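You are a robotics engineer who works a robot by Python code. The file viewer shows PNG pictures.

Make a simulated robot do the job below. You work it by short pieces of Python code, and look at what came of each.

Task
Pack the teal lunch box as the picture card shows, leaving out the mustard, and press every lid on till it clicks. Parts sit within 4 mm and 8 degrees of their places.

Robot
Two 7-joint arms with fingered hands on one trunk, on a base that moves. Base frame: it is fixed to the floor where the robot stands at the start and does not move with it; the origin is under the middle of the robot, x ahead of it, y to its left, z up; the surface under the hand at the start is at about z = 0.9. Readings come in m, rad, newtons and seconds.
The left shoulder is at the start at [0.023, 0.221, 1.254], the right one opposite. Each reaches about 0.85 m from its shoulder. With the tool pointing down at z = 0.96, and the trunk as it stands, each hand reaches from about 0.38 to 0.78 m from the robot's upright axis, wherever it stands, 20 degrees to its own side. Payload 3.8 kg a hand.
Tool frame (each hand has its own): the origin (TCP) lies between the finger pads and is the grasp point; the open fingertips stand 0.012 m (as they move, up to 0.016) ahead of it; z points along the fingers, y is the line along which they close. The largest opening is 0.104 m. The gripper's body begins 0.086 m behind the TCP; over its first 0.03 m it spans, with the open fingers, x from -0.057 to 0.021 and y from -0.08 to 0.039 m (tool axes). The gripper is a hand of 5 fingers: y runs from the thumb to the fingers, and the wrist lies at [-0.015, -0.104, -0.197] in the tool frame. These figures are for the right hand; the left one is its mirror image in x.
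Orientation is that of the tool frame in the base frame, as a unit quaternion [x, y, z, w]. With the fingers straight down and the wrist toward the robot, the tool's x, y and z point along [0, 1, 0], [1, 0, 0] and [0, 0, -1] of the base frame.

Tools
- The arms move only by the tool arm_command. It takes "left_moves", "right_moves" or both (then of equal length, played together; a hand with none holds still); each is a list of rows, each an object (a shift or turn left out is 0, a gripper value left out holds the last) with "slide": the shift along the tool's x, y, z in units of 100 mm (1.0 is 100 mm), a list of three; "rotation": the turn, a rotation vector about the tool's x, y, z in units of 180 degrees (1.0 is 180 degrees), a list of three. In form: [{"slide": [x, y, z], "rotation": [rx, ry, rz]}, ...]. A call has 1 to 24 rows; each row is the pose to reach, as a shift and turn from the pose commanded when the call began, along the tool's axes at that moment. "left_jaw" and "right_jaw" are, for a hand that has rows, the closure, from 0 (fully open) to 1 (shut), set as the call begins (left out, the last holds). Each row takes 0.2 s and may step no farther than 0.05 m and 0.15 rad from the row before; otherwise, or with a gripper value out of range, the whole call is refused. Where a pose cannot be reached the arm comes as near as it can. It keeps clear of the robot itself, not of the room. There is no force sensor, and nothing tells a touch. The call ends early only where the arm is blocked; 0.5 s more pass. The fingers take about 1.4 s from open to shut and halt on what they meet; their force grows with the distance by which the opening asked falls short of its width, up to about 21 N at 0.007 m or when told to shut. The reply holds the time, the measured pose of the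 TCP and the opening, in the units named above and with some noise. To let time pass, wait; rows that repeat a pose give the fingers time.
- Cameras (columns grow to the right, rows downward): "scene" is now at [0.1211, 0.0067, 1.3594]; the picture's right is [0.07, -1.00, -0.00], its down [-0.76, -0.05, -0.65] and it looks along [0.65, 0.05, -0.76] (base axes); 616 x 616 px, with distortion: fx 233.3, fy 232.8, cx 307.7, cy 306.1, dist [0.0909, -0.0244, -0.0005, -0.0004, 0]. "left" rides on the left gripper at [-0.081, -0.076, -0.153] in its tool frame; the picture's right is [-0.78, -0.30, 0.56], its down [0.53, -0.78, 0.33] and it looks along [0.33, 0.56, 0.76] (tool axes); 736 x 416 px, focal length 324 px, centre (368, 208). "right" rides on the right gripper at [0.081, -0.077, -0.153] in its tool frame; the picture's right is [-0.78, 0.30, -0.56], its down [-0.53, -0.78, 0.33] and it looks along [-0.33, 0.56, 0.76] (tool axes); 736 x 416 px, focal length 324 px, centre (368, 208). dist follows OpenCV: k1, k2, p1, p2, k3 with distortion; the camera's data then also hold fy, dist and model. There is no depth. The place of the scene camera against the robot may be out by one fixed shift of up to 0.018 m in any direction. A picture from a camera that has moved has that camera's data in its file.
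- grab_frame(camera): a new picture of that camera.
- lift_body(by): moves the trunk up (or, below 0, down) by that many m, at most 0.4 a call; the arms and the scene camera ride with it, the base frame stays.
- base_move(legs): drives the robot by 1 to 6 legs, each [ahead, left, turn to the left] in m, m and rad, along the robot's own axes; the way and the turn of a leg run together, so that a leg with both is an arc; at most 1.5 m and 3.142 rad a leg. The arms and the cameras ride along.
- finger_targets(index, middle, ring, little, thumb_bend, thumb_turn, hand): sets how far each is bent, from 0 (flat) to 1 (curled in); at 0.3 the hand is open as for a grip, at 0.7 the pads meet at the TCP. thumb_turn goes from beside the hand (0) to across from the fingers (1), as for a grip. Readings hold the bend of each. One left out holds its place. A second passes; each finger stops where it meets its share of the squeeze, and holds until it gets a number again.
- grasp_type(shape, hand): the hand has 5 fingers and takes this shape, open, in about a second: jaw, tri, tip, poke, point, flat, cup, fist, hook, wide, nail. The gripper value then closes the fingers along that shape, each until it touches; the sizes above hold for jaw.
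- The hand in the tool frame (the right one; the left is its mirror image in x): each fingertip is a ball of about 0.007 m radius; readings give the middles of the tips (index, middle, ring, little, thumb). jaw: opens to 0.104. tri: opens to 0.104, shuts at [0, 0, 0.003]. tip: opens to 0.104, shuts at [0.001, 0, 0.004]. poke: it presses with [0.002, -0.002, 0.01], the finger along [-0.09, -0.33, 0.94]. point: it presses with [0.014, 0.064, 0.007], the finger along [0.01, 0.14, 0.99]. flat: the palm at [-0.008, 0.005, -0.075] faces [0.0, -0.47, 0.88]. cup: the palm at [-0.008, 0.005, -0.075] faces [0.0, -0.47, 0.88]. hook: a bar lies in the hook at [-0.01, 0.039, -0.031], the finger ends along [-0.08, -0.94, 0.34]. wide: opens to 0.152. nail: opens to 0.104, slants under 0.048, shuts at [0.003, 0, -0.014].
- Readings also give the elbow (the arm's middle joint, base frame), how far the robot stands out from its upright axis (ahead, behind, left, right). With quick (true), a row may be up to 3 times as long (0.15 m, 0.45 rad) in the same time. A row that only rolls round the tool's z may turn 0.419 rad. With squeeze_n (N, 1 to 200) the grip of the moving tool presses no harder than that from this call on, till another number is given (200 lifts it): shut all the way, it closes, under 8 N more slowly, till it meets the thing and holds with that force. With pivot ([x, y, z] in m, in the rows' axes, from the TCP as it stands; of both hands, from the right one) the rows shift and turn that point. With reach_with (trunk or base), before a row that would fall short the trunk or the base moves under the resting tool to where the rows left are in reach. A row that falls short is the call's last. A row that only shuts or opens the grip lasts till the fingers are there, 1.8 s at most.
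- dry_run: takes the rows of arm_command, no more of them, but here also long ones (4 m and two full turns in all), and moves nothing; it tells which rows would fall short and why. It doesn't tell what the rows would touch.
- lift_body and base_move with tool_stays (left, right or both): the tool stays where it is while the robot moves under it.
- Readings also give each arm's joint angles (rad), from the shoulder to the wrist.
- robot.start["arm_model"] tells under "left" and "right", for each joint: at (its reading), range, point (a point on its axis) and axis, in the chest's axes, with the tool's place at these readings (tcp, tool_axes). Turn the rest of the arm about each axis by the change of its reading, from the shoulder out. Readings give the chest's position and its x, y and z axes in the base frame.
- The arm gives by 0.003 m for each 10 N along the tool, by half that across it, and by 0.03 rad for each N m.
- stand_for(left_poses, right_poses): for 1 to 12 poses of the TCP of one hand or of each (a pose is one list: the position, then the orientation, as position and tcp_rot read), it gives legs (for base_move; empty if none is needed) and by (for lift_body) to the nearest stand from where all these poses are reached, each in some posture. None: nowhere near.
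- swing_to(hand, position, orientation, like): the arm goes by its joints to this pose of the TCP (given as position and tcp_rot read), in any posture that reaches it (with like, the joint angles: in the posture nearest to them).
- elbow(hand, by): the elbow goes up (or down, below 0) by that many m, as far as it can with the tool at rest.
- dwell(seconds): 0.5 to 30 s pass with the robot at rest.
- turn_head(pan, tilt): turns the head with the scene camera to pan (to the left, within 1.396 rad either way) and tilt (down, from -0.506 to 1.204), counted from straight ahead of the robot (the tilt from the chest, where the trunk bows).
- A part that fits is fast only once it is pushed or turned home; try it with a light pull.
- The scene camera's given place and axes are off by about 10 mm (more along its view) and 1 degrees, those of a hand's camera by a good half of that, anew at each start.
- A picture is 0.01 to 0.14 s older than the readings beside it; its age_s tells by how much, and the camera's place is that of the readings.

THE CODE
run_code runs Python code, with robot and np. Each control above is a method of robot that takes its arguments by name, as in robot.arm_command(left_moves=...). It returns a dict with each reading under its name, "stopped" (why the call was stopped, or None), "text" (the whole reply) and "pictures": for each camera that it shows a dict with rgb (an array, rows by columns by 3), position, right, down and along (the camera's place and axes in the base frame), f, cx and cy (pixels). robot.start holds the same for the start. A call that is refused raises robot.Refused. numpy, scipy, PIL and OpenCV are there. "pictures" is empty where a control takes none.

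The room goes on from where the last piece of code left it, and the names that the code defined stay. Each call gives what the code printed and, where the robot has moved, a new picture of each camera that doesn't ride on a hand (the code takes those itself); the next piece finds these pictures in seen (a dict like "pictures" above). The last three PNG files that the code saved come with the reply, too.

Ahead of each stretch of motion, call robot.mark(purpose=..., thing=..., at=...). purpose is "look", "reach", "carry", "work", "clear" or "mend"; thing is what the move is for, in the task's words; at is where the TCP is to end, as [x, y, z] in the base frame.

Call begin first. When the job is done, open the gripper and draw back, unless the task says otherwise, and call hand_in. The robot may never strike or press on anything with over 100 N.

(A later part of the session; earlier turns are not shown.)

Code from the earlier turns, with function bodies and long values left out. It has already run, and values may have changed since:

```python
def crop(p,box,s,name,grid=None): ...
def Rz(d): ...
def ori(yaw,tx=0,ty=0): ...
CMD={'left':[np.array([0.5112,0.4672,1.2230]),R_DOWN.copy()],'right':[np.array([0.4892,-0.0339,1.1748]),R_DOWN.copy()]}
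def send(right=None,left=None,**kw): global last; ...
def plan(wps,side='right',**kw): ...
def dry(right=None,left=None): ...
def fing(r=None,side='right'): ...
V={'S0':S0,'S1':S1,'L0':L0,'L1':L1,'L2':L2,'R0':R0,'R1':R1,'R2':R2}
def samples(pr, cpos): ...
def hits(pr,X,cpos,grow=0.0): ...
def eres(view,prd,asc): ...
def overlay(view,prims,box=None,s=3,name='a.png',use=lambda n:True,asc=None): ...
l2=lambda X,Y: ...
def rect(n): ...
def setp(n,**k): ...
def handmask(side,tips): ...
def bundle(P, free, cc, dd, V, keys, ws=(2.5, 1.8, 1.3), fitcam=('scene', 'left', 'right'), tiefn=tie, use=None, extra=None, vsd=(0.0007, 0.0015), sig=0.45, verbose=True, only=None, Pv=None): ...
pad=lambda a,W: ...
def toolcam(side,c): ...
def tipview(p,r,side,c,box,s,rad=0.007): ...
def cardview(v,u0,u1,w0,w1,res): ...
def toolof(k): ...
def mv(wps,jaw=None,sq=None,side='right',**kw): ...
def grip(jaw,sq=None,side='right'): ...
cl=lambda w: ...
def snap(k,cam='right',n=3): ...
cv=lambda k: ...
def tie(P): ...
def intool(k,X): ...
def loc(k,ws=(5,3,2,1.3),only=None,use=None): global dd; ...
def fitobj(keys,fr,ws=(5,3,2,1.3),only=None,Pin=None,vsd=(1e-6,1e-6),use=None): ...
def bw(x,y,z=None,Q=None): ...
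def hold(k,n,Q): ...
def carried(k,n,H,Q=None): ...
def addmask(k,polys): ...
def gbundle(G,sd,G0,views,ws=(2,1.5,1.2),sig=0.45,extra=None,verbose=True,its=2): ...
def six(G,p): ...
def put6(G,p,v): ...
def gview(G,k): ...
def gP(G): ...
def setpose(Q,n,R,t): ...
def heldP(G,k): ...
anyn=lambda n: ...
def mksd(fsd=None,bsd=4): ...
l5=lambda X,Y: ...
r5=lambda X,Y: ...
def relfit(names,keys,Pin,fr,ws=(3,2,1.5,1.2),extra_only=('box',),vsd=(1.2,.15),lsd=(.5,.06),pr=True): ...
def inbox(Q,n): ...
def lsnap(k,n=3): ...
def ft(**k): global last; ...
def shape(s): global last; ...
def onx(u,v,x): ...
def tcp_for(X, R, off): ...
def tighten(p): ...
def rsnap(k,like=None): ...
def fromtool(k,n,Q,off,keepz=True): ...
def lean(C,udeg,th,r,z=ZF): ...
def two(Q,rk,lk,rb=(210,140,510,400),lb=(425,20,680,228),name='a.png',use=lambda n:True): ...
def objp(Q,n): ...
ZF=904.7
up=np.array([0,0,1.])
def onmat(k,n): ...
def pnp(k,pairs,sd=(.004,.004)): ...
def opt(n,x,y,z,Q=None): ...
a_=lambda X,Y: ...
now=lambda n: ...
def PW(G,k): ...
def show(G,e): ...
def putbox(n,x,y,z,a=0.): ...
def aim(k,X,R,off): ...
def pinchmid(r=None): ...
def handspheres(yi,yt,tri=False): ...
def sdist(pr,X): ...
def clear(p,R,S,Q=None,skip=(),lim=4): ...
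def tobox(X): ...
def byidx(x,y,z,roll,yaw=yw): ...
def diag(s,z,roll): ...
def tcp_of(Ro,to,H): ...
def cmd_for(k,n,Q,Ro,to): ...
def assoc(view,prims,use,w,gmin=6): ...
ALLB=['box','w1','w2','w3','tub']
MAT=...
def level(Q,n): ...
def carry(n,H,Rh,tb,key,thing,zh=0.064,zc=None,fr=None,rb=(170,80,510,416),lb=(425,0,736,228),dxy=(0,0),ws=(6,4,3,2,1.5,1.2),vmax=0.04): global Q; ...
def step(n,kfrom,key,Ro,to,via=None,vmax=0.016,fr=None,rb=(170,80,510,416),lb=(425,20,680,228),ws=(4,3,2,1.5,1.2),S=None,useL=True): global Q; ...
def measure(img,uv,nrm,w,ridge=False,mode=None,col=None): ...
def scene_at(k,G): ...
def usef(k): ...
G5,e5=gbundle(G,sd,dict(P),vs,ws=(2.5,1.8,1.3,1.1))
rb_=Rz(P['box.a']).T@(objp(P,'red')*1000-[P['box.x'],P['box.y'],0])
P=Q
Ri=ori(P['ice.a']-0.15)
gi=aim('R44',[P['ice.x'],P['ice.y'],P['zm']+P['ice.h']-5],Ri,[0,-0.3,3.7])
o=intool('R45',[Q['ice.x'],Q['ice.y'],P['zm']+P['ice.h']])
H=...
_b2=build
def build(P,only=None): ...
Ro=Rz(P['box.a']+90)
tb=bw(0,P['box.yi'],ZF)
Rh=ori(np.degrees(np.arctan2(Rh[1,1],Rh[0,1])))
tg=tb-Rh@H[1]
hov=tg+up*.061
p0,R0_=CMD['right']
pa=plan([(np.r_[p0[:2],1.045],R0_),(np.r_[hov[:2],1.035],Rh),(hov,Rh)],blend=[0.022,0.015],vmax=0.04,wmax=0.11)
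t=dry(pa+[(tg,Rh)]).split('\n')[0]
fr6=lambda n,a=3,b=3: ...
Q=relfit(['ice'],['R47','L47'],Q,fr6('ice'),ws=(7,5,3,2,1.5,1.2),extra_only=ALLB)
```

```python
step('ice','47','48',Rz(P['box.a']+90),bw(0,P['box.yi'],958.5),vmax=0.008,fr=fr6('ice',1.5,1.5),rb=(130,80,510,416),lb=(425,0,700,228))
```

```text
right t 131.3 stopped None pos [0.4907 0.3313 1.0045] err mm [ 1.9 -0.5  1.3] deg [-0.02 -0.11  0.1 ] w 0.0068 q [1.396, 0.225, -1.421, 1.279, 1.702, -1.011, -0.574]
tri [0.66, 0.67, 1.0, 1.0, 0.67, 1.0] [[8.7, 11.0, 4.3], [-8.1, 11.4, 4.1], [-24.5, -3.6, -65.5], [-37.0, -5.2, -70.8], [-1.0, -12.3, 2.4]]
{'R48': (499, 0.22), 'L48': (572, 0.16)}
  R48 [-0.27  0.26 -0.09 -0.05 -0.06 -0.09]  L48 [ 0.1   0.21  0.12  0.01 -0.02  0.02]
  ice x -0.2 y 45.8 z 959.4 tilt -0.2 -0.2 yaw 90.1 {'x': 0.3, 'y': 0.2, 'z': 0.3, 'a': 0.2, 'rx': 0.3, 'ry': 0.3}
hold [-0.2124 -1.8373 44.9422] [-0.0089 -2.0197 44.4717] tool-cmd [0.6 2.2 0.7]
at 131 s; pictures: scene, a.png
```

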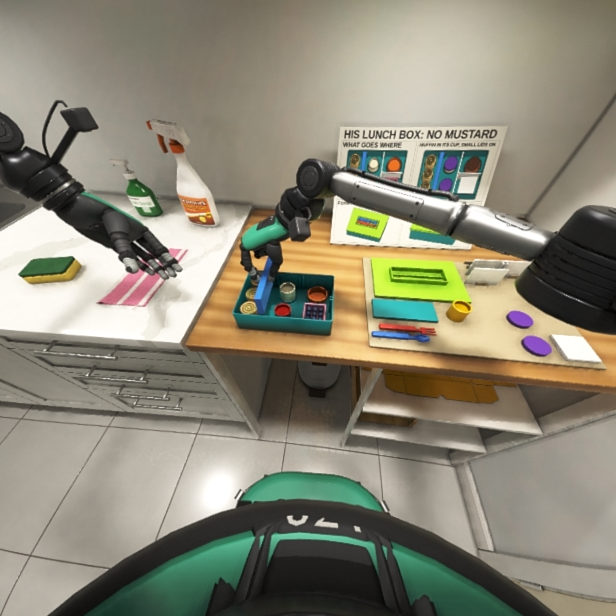

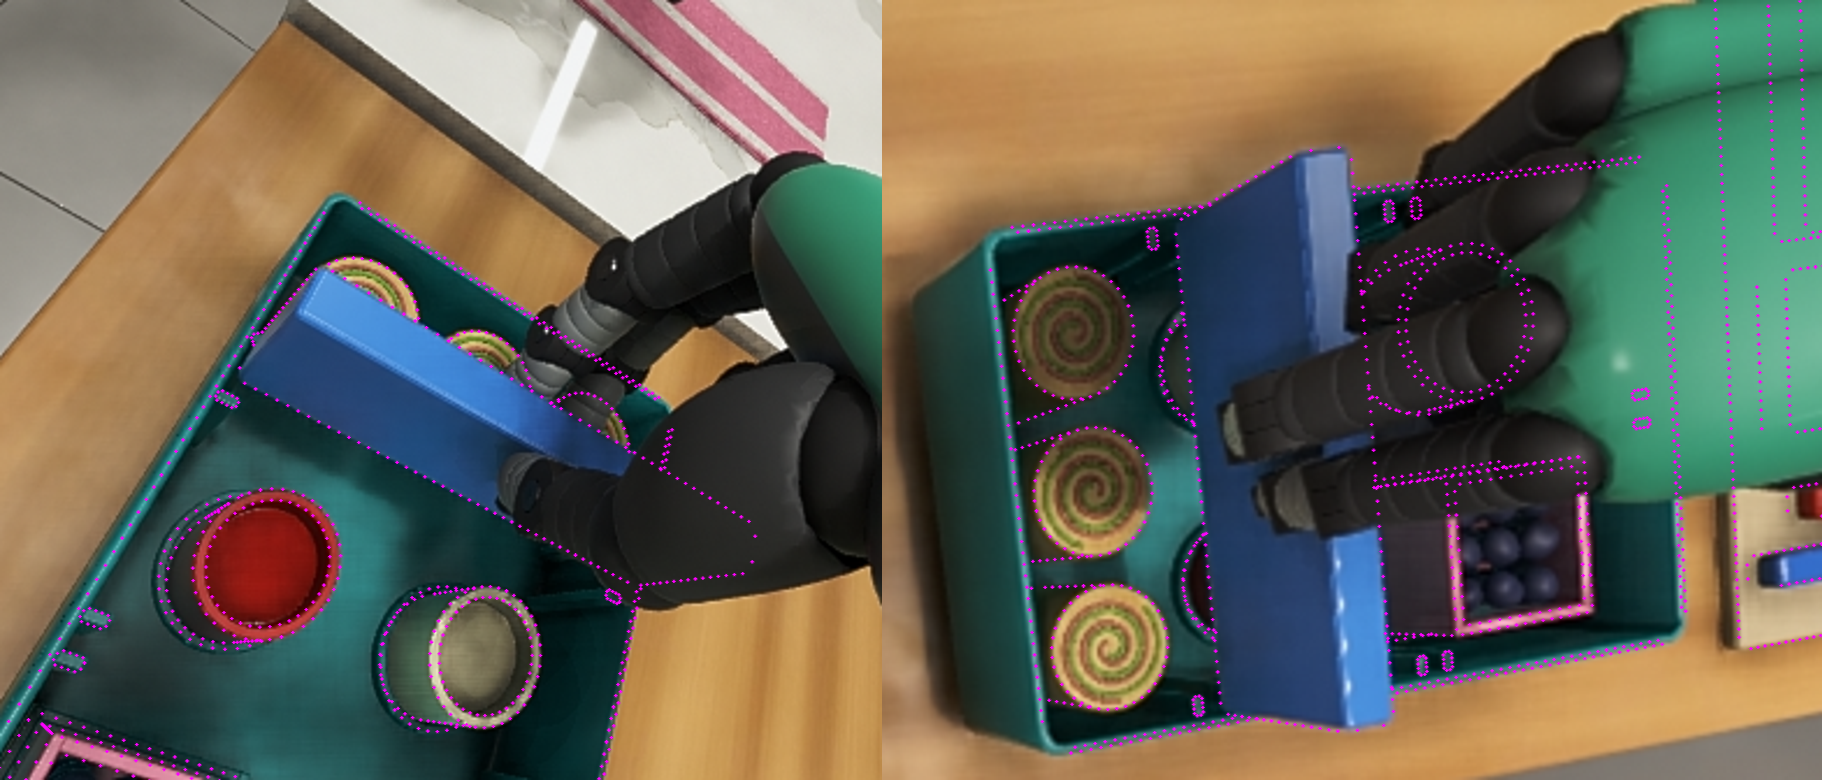

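```python
import inspect
two(Q,'R48','L48') if 'R48' in V else print(list(V)[-6:])
```

```text
at 131 s; pictures: a.png
```

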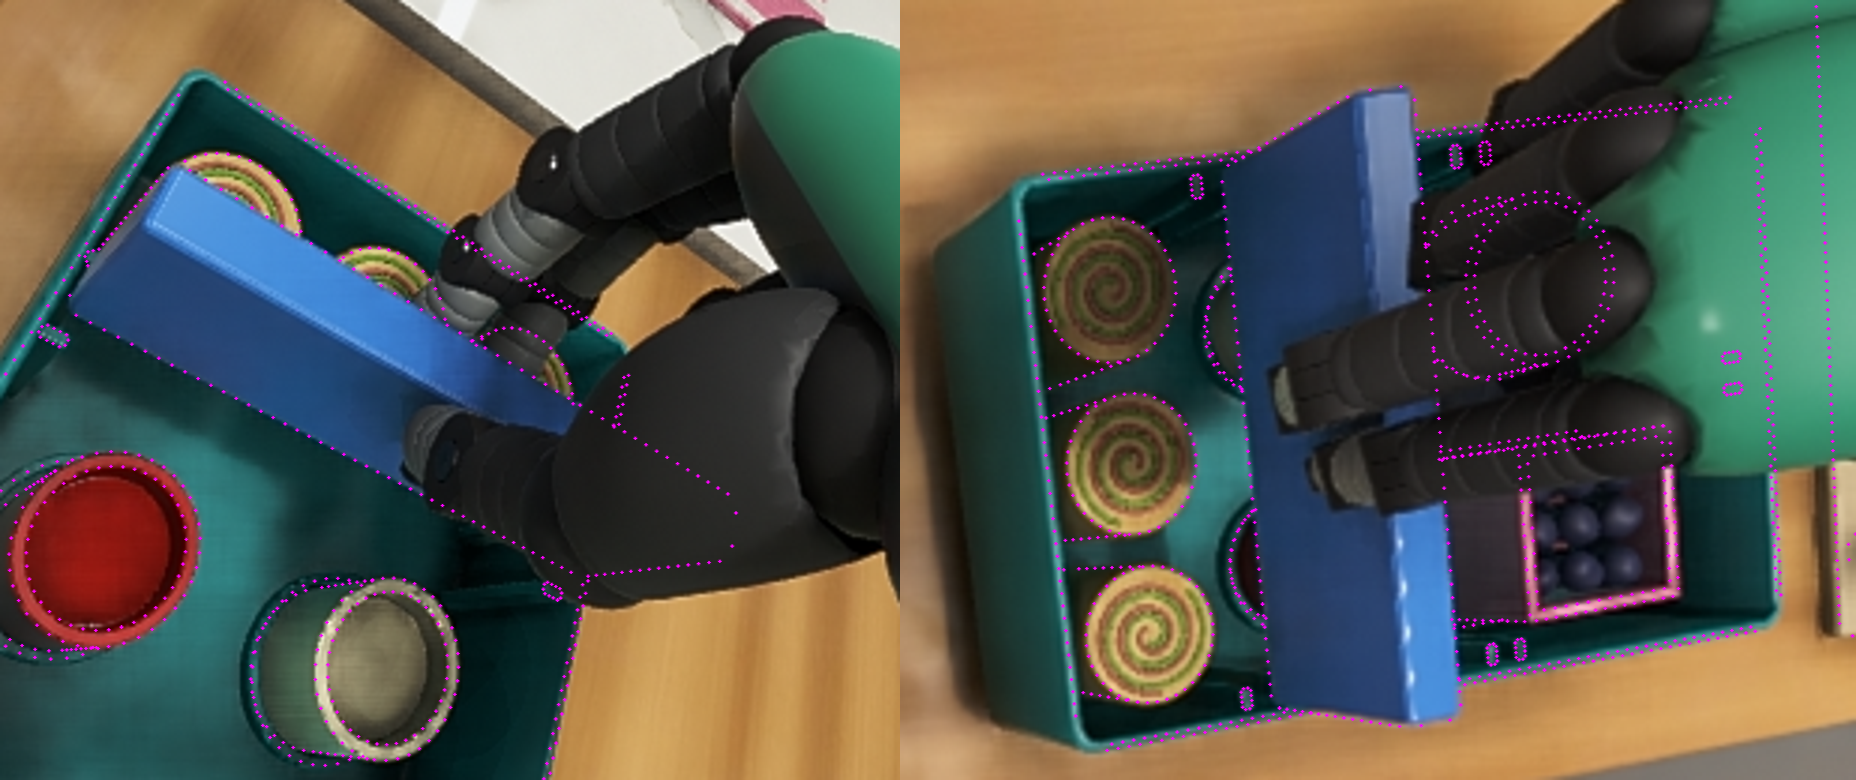

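```python
print({k:round(v,1) for k,v in P.items() if k.startswith('box')})
print(inbox(Q,'ice'), hold('R48','ice',Q)[1]*1000)
fing()
for z in (916,913,911,909):
    tg,Rh,pt,Rtr,H2=cmd_for('R48','ice',Q,Rz(P['box.a']+90),bw(0,P['box.yi'],z))
    print(z,tg,clear(pt,Rtr,handspheres(13,-13,True),skip=('ice',),lim=5))
```

```text
{'box.x': 487.0, 'box.y': 287.9, 'box.a': -2.4, 'box.z': 902.2, 'box.lx': 145.5, 'box.ly': 215.8, 'box.h': 55.4, 'box.t': 2.9, 'box.zf': 2.5, 'box.rx1': 36.0, 'box.ry1': 7.1, 'box.rr': 22.4, 'box.cx1': 37.1, 'box.cy1': -67.9, 'box.cr': 28.3, 'box.sx': -37.2, 'box.sy': -67.8, 'box.sl': 57.4, 'box.rh': 4.8, 'box.yi': 45.2, 'box.si': 9.4, 'box.yd': -24.8, 'box.sd': 4.4, 'box.xs': 0.0, 'box.ss': 4.4, 'box.rt': 2.8, 'box.rl': 5.7, 'box.rz': 49.6}
x -0.2 y 45.8 z 959.4 tilt -0.2 -0.2 yaw 90.1 [-0.0089 -2.0197 44.4717]
tri [0.66, 0.67, 1.0, 1.0, 0.67, 1.0] [[8.7, 11.0, 4.3], [-8.1, 11.4, 4.1], [-24.5, -3.6, -65.5], [-37.0, -5.2, -70.8], [-1.0, -12.3, 2.4]]
916 [0.4891 0.3313 0.9598] {'idx-w1': 1.2, 'inail-w1': 1.6}
913 [0.4891 0.3313 0.9568] {'idx-w1': -1.3, 'inail-w1': 1.3}
911 [0.4891 0.3313 0.9548] {'idx-w1': -2.8, 'inail-w1': 1.3}
909 [0.4891 0.3313 0.9528] {'idx-w1': -4.8, 'inail-w1': 1.3}
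at 131 s; pictures: none, as the robot has not moved
```

```python
robot.mark(purpose='carry',thing='ice pack',at=[0.4891,0.3313,0.959])
step('ice','48','49',Rz(P['box.a']+90),bw(0,P['box.yi'],915),via=0.040,vmax=0.012,fr=fr6('ice',2,1.5),S=handspheres(13,-13,True))
```

```text
clear {'idx-w1': 0.3, 'inail-w1': 1.3}
right t 133.0 stopped None pos [0.4905 0.3315 0.9595] err mm [1.4 0.2 0.7] deg [ 0.29 -0.21  0.24] w 0.0071 q [1.319, 0.213, -1.436, 1.241, 1.669, -0.958, -0.627]
tri [0.67, 0.67, 1.0, 1.0, 0.67, 1.0] [[10.3, 11.3, 4.0], [-7.5, 10.8, 4.0], [-24.5, -3.6, -65.5], [-37.0, -5.2, -70.8], [1.4, -12.0, 3.1]]
{'R49': (432, 0.23), 'L49': (562, 0.14)}
  R49 [-0.76  0.53  0.02 -0.04  0.01 -0.13]  L49 [ 0.11  0.1   0.    0.01 -0.01  0.02]
  ice x -0.5 y 45.6 z 914.6 tilt 0.5 -0.9 yaw 90.3 {'x': 0.6, 'y': 0.3, 'z': 0.5, 'a': 0.4, 'rx': 0.6, 'ry': 0.4}
hold [-0.0089 -2.0197 44.4717] [ 0.282  -1.6302 44.3485] tool-cmd [0.3 2.  0.1]
at 133 s; pictures: scene, a.png
```

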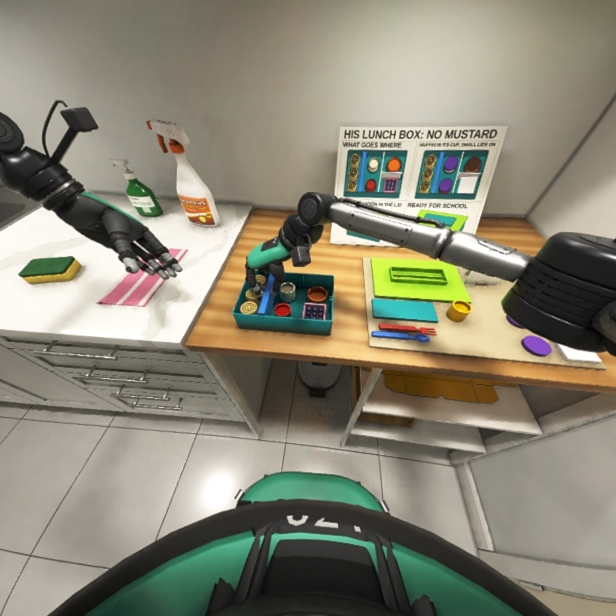

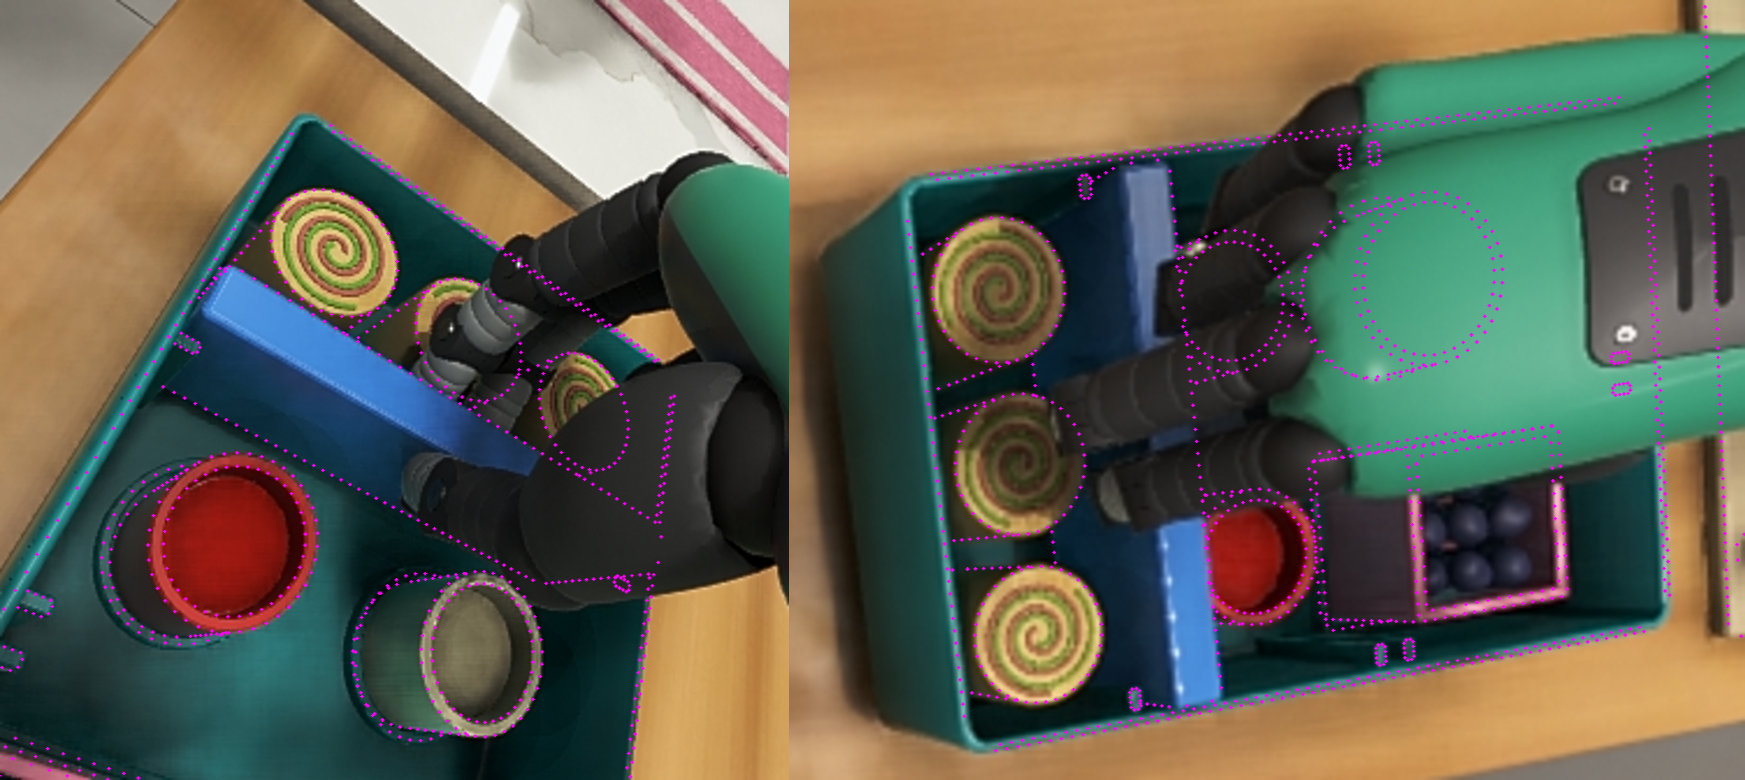

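```python
p0,R0_=CMD['right']
robot.mark(purpose='clear',thing='ice pack',at=(p0+up*0.02).tolist())
r=send([(p0+up*0.0005,R0_),(p0+up*0.001,R0_),(p0+up*0.005,R0_),(p0+up*0.013,R0_),(p0+up*0.02,R0_)],right_jaw=cl(16)); fing()
rsnap('R50','R49'); lsnap('L50')
Q=dict(P); Q.update(dict(zip(['ice.x','ice.y','ice.z'],bw(0,45.2,ZF)*1000))); Q['ice.a']=P['box.a']+90; Q['ice.rx']=0;Q['ice.ry']=0
Q=relfit(['ice','w1'],['R50','L50'],Q,{**fr6('ice',3,2),'w1.x':2,'w1.y':2},ws=(5,4,3,2,1.5,1.2),extra_only=ALLB)
two(Q,'R50','L50',rb=(170,80,510,416))
```

```text
right t 135.5 stopped None pos [0.4895 0.33   0.9785] err mm [ 0.4 -1.3 -0.3] deg [-0.27  0.26  0.36] w 0.0158 q [1.367, 0.215, -1.442, 1.253, 1.696, -0.986, -0.599]
tri [0.63, 0.64, 0.96, 0.97, 0.63, 1.0] [[9.7, 14.8, 4.4], [-8.9, 15.2, 4.0], [-25.0, -5.7, -56.9], [-36.9, -7.6, -61.7], [-0.2, -17.4, 2.6]]
{'R50': (525, 0.23), 'L50': (629, 0.14)}
  R50 [ 0.89  0.3   0.22 -0.06  0.02 -0.12]  L50 [ 0.01  0.07 -0.22 -0.   -0.02  0.02]
  ice x -0.1 y 45.2 z 904.8 tilt 0.1 -0.3 yaw 90.1 {'x': 0.9, 'y': 0.2, 'z': 0.4, 'a': 0.3, 'rx': 0.5, 'ry': 0.3}
  w1 x 0.2 y 81.3 z 904.7 tilt 0.0 0.0 yaw 0.1 {'x': 0.2, 'y': 0.2}
at 136 s; pictures: scene, a.png
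```

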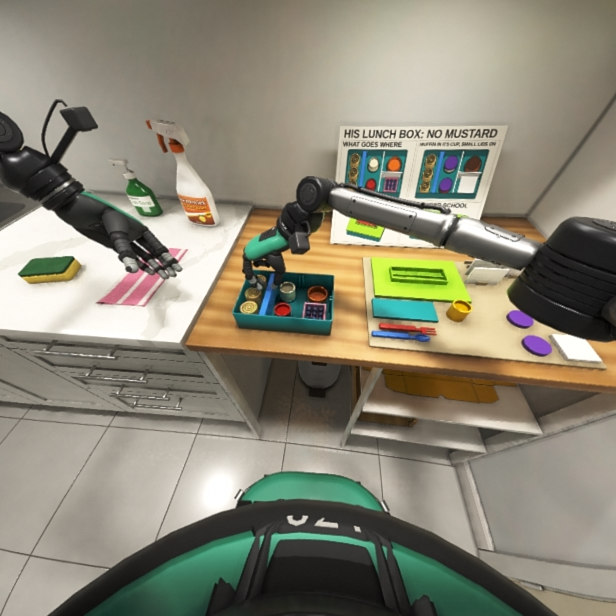

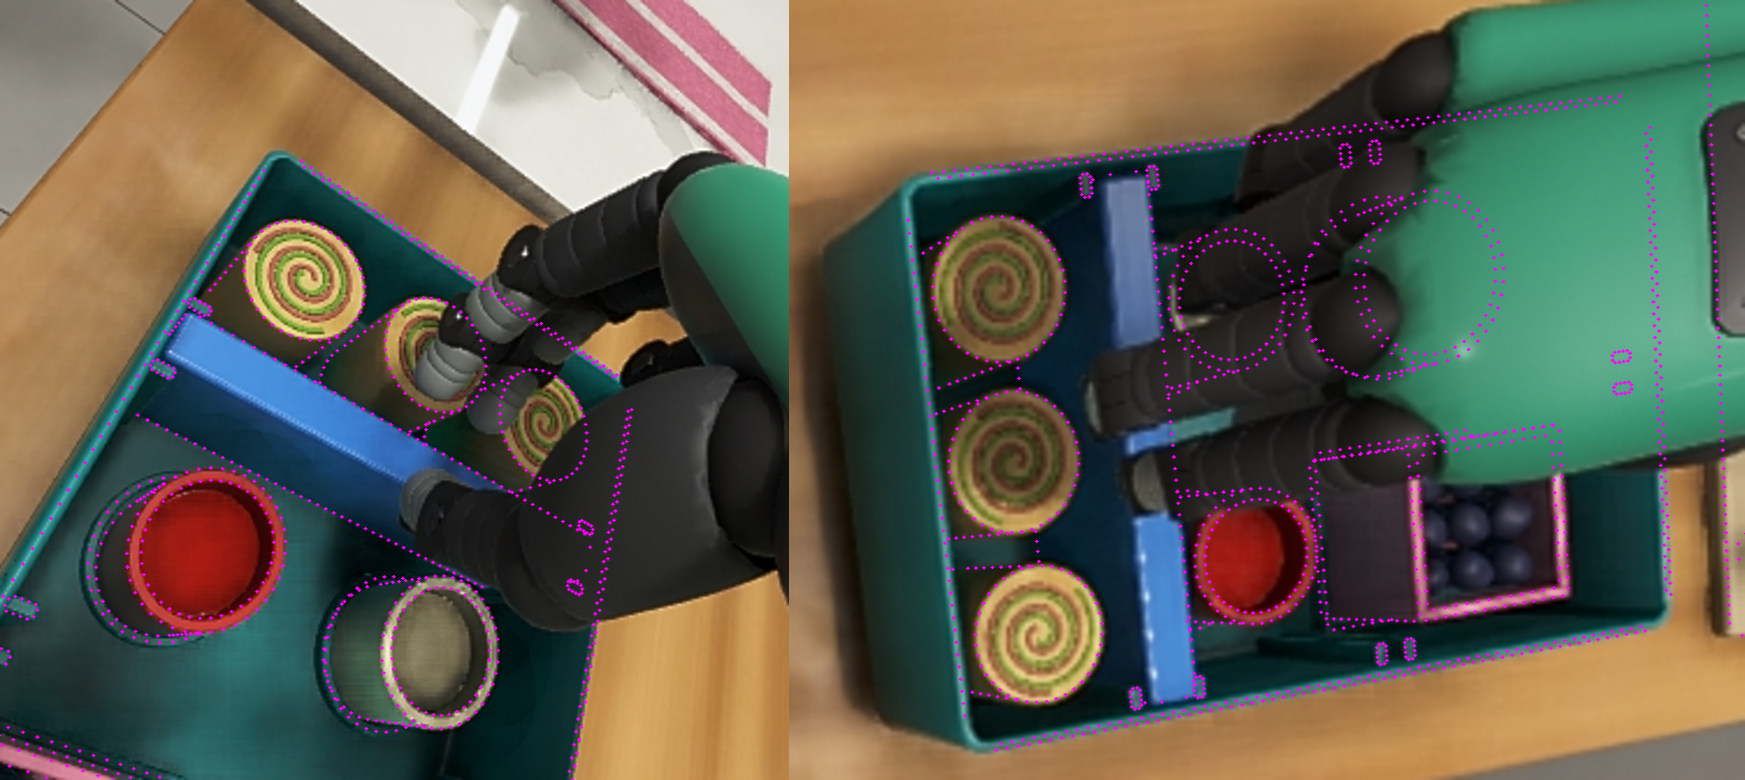

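```python
putbox('ice',0,45.2,ZF,90); ALLB=list(ALLB)+['ice']; P['w1.x'],P['w1.y']=Q['w1.x'],Q['w1.y']
print(ALLB,MAT)
Rg=ori(P['ld.a']); X=opt('ld',0,-18,P['ld.h']-7)*1000
g=tcp_for(X,Rg,(0,0,4)); hov=g+up*0.038
p0,R0_=CMD['right']
pa=plan([(np.r_[p0[:2],1.015],R0_),(np.r_[hov[:2],1.015],Rg),(hov,Rg)],blend=[0.02,0.02])
t=dry(pa+[(g,Rg)]); print(len(pa),t.split('\n')[0],g)
if t.startswith('every'):
    robot.mark(purpose='reach',thing='long divider',at=g.tolist())
    send(pa,right_jaw=cl(22)); fing()
    rsnap('R51'); loc('R51',use=onmat if callable(onmat) else None)
    overlay(cv('R51'),build(P),(120,0,616,416),3,'a.png')
```

```text
['box', 'w1', 'w2', 'w3', 'tub', 'cup', 'mayo', 'red', 'ice'] {'fork', 'wl', 'pl1', 'mat', 'ld', 'spoon', 'must', 'lid', 'muf', 'cov', 'pl2', 'sd'}
19 every row is in reach [ 0.6252 -0.263   0.9547]
right t 139.7 stopped None pos [ 0.6255 -0.2635  0.9936] err mm [ 0.3 -0.5  0.9] deg [0.25 0.4  0.15] w 0.0206 q [1.377, 1.033, -1.386, 1.047, 1.445, -0.852, 0.059]
tri [0.61, 0.61, 0.95, 0.96, 0.62, 1.0] [[8.6, 18.3, 4.5], [-9.1, 17.8, 4.0], [-24.6, -7.7, -54.7], [-36.6, -8.2, -60.8], [0.2, -19.0, 2.0]]
R51 dv [1.1 0.5 0.3] [-0.03  0.03 -0.13] tool-cmd [ 0.7 -0.1  0.5] [0.23 0.31 0.3 ]
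at 140 s; pictures: scene, a.png
```

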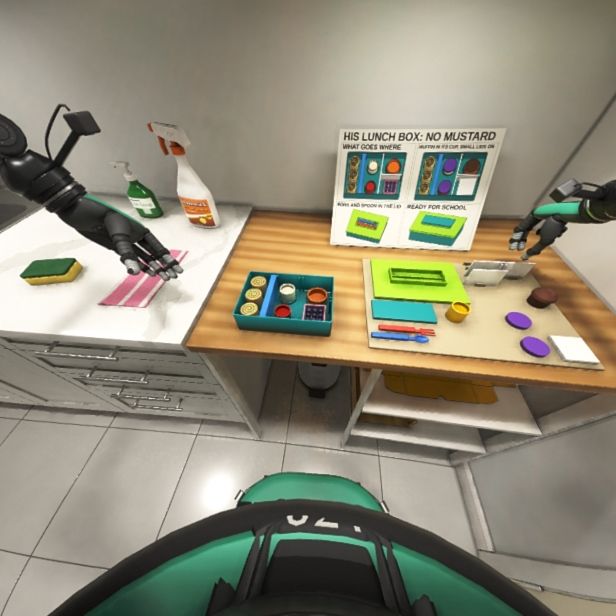

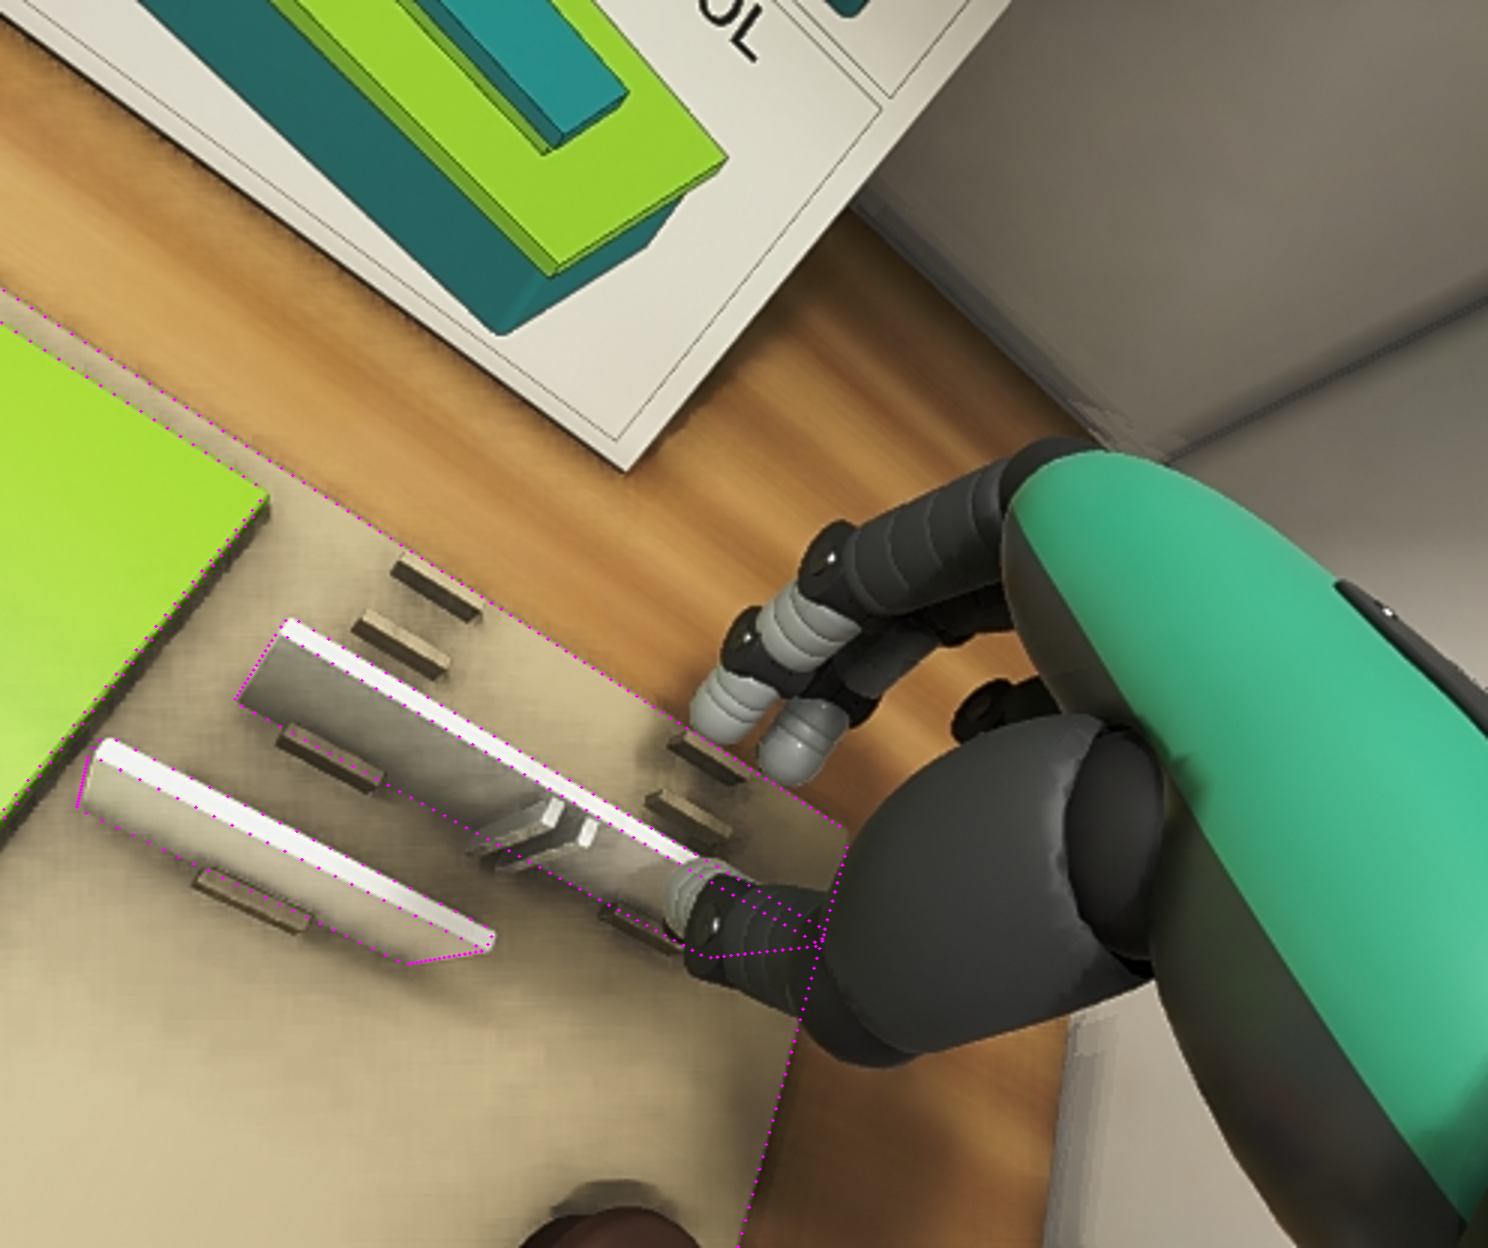

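```python
Q=fitobj(['R51'],{'ld.x':2,'ld.y':2,'ld.a':1,'ld.rx':1,'ld.ry':2,'sd.x':2,'sd.y':2,'sd.a':1,'sd.ry':2},Pin={**P,'ld.rx':0,'ld.ry':0,'sd.rx':0,'sd.ry':0})
print({k:round(v,1) for k,v in Q.items() if k[:3] in('ld.','sd.')})
overlay(cv('R51'),build(Q),(135,195,385,335),7,'a.png')
crop(V['R51'],(255,250,335,305),14,'b.png',10)
lsnap('L51'); Q2=relfit(['ice','w1','w2','w3'],['L51'],{**P,'ice.rx':0,'ice.ry':0},{**fr6('ice',1,1),'w1.x':2,'w1.y':2,'w2.x':2,'w2.y':2,'w3.x':2,'w3.y':2},extra_only=ALLB)
overlay(cv('L51'),build(P),(425,40,690,228),6,'c.png')
```

```text
{'R51': (207, 0.1)}
ld.x 624.97(0.2); ld.y -245.70(0.3); ld.a -2.47(0.3); ld.rx 0.16(0.5); ld.ry -0.22(0.3); sd.x 592.94(0.2); sd.y -200.93(0.2); sd.a -2.46(0.2); sd.ry -0.43(0.2)
{'ld.x': np.float64(625.0), 'ld.y': np.float64(-245.7), 'ld.z': 907.1, 'ld.a': np.float64(-2.5), 'ld.lx': 3.9, 'ld.ly': 137.9, 'ld.h': 50.6, 'sd.x': np.float64(592.9), 'sd.y': np.float64(-200.9), 'sd.z': 907.1, 'sd.a': np.float64(-2.5), 'sd.lx': 3.9, 'sd.ly': 75.6, 'sd.h': 50.8, 'ld.rx': np.float64(0.2), 'ld.ry': np.float64(-0.2), 'sd.rx': 0, 'sd.ry': np.float64(-0.4)}
{'L51': (1130, 0.13)}
  L51 [ 0.05 -0.04  0.01  0.02 -0.    0.03]
  ice x -0.1 y 45.0 z 904.8 tilt 0.0 -0.1 yaw 90.1 {'x': 0.7, 'y': 0.6, 'z': 0.6, 'a': 0.6, 'rx': 0.8, 'ry': 0.8}
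  w1 x 0.1 y 81.1 z 904.7 tilt 0.0 0.0 yaw 0.1 {'x': 0.2, 'y': 0.3}
  w2 x 44.2 y 80.2 z 904.7 tilt 0.0 0.0 yaw 0.1 {'x': 0.2, 'y': 0.3}
  w3 x -45.7 y 79.3 z 904.7 tilt 0.0 0.0 yaw 0.1 {'x': 0.3, 'y': 0.3}
at 140 s; pictures: a.png, b.png, c.png
```

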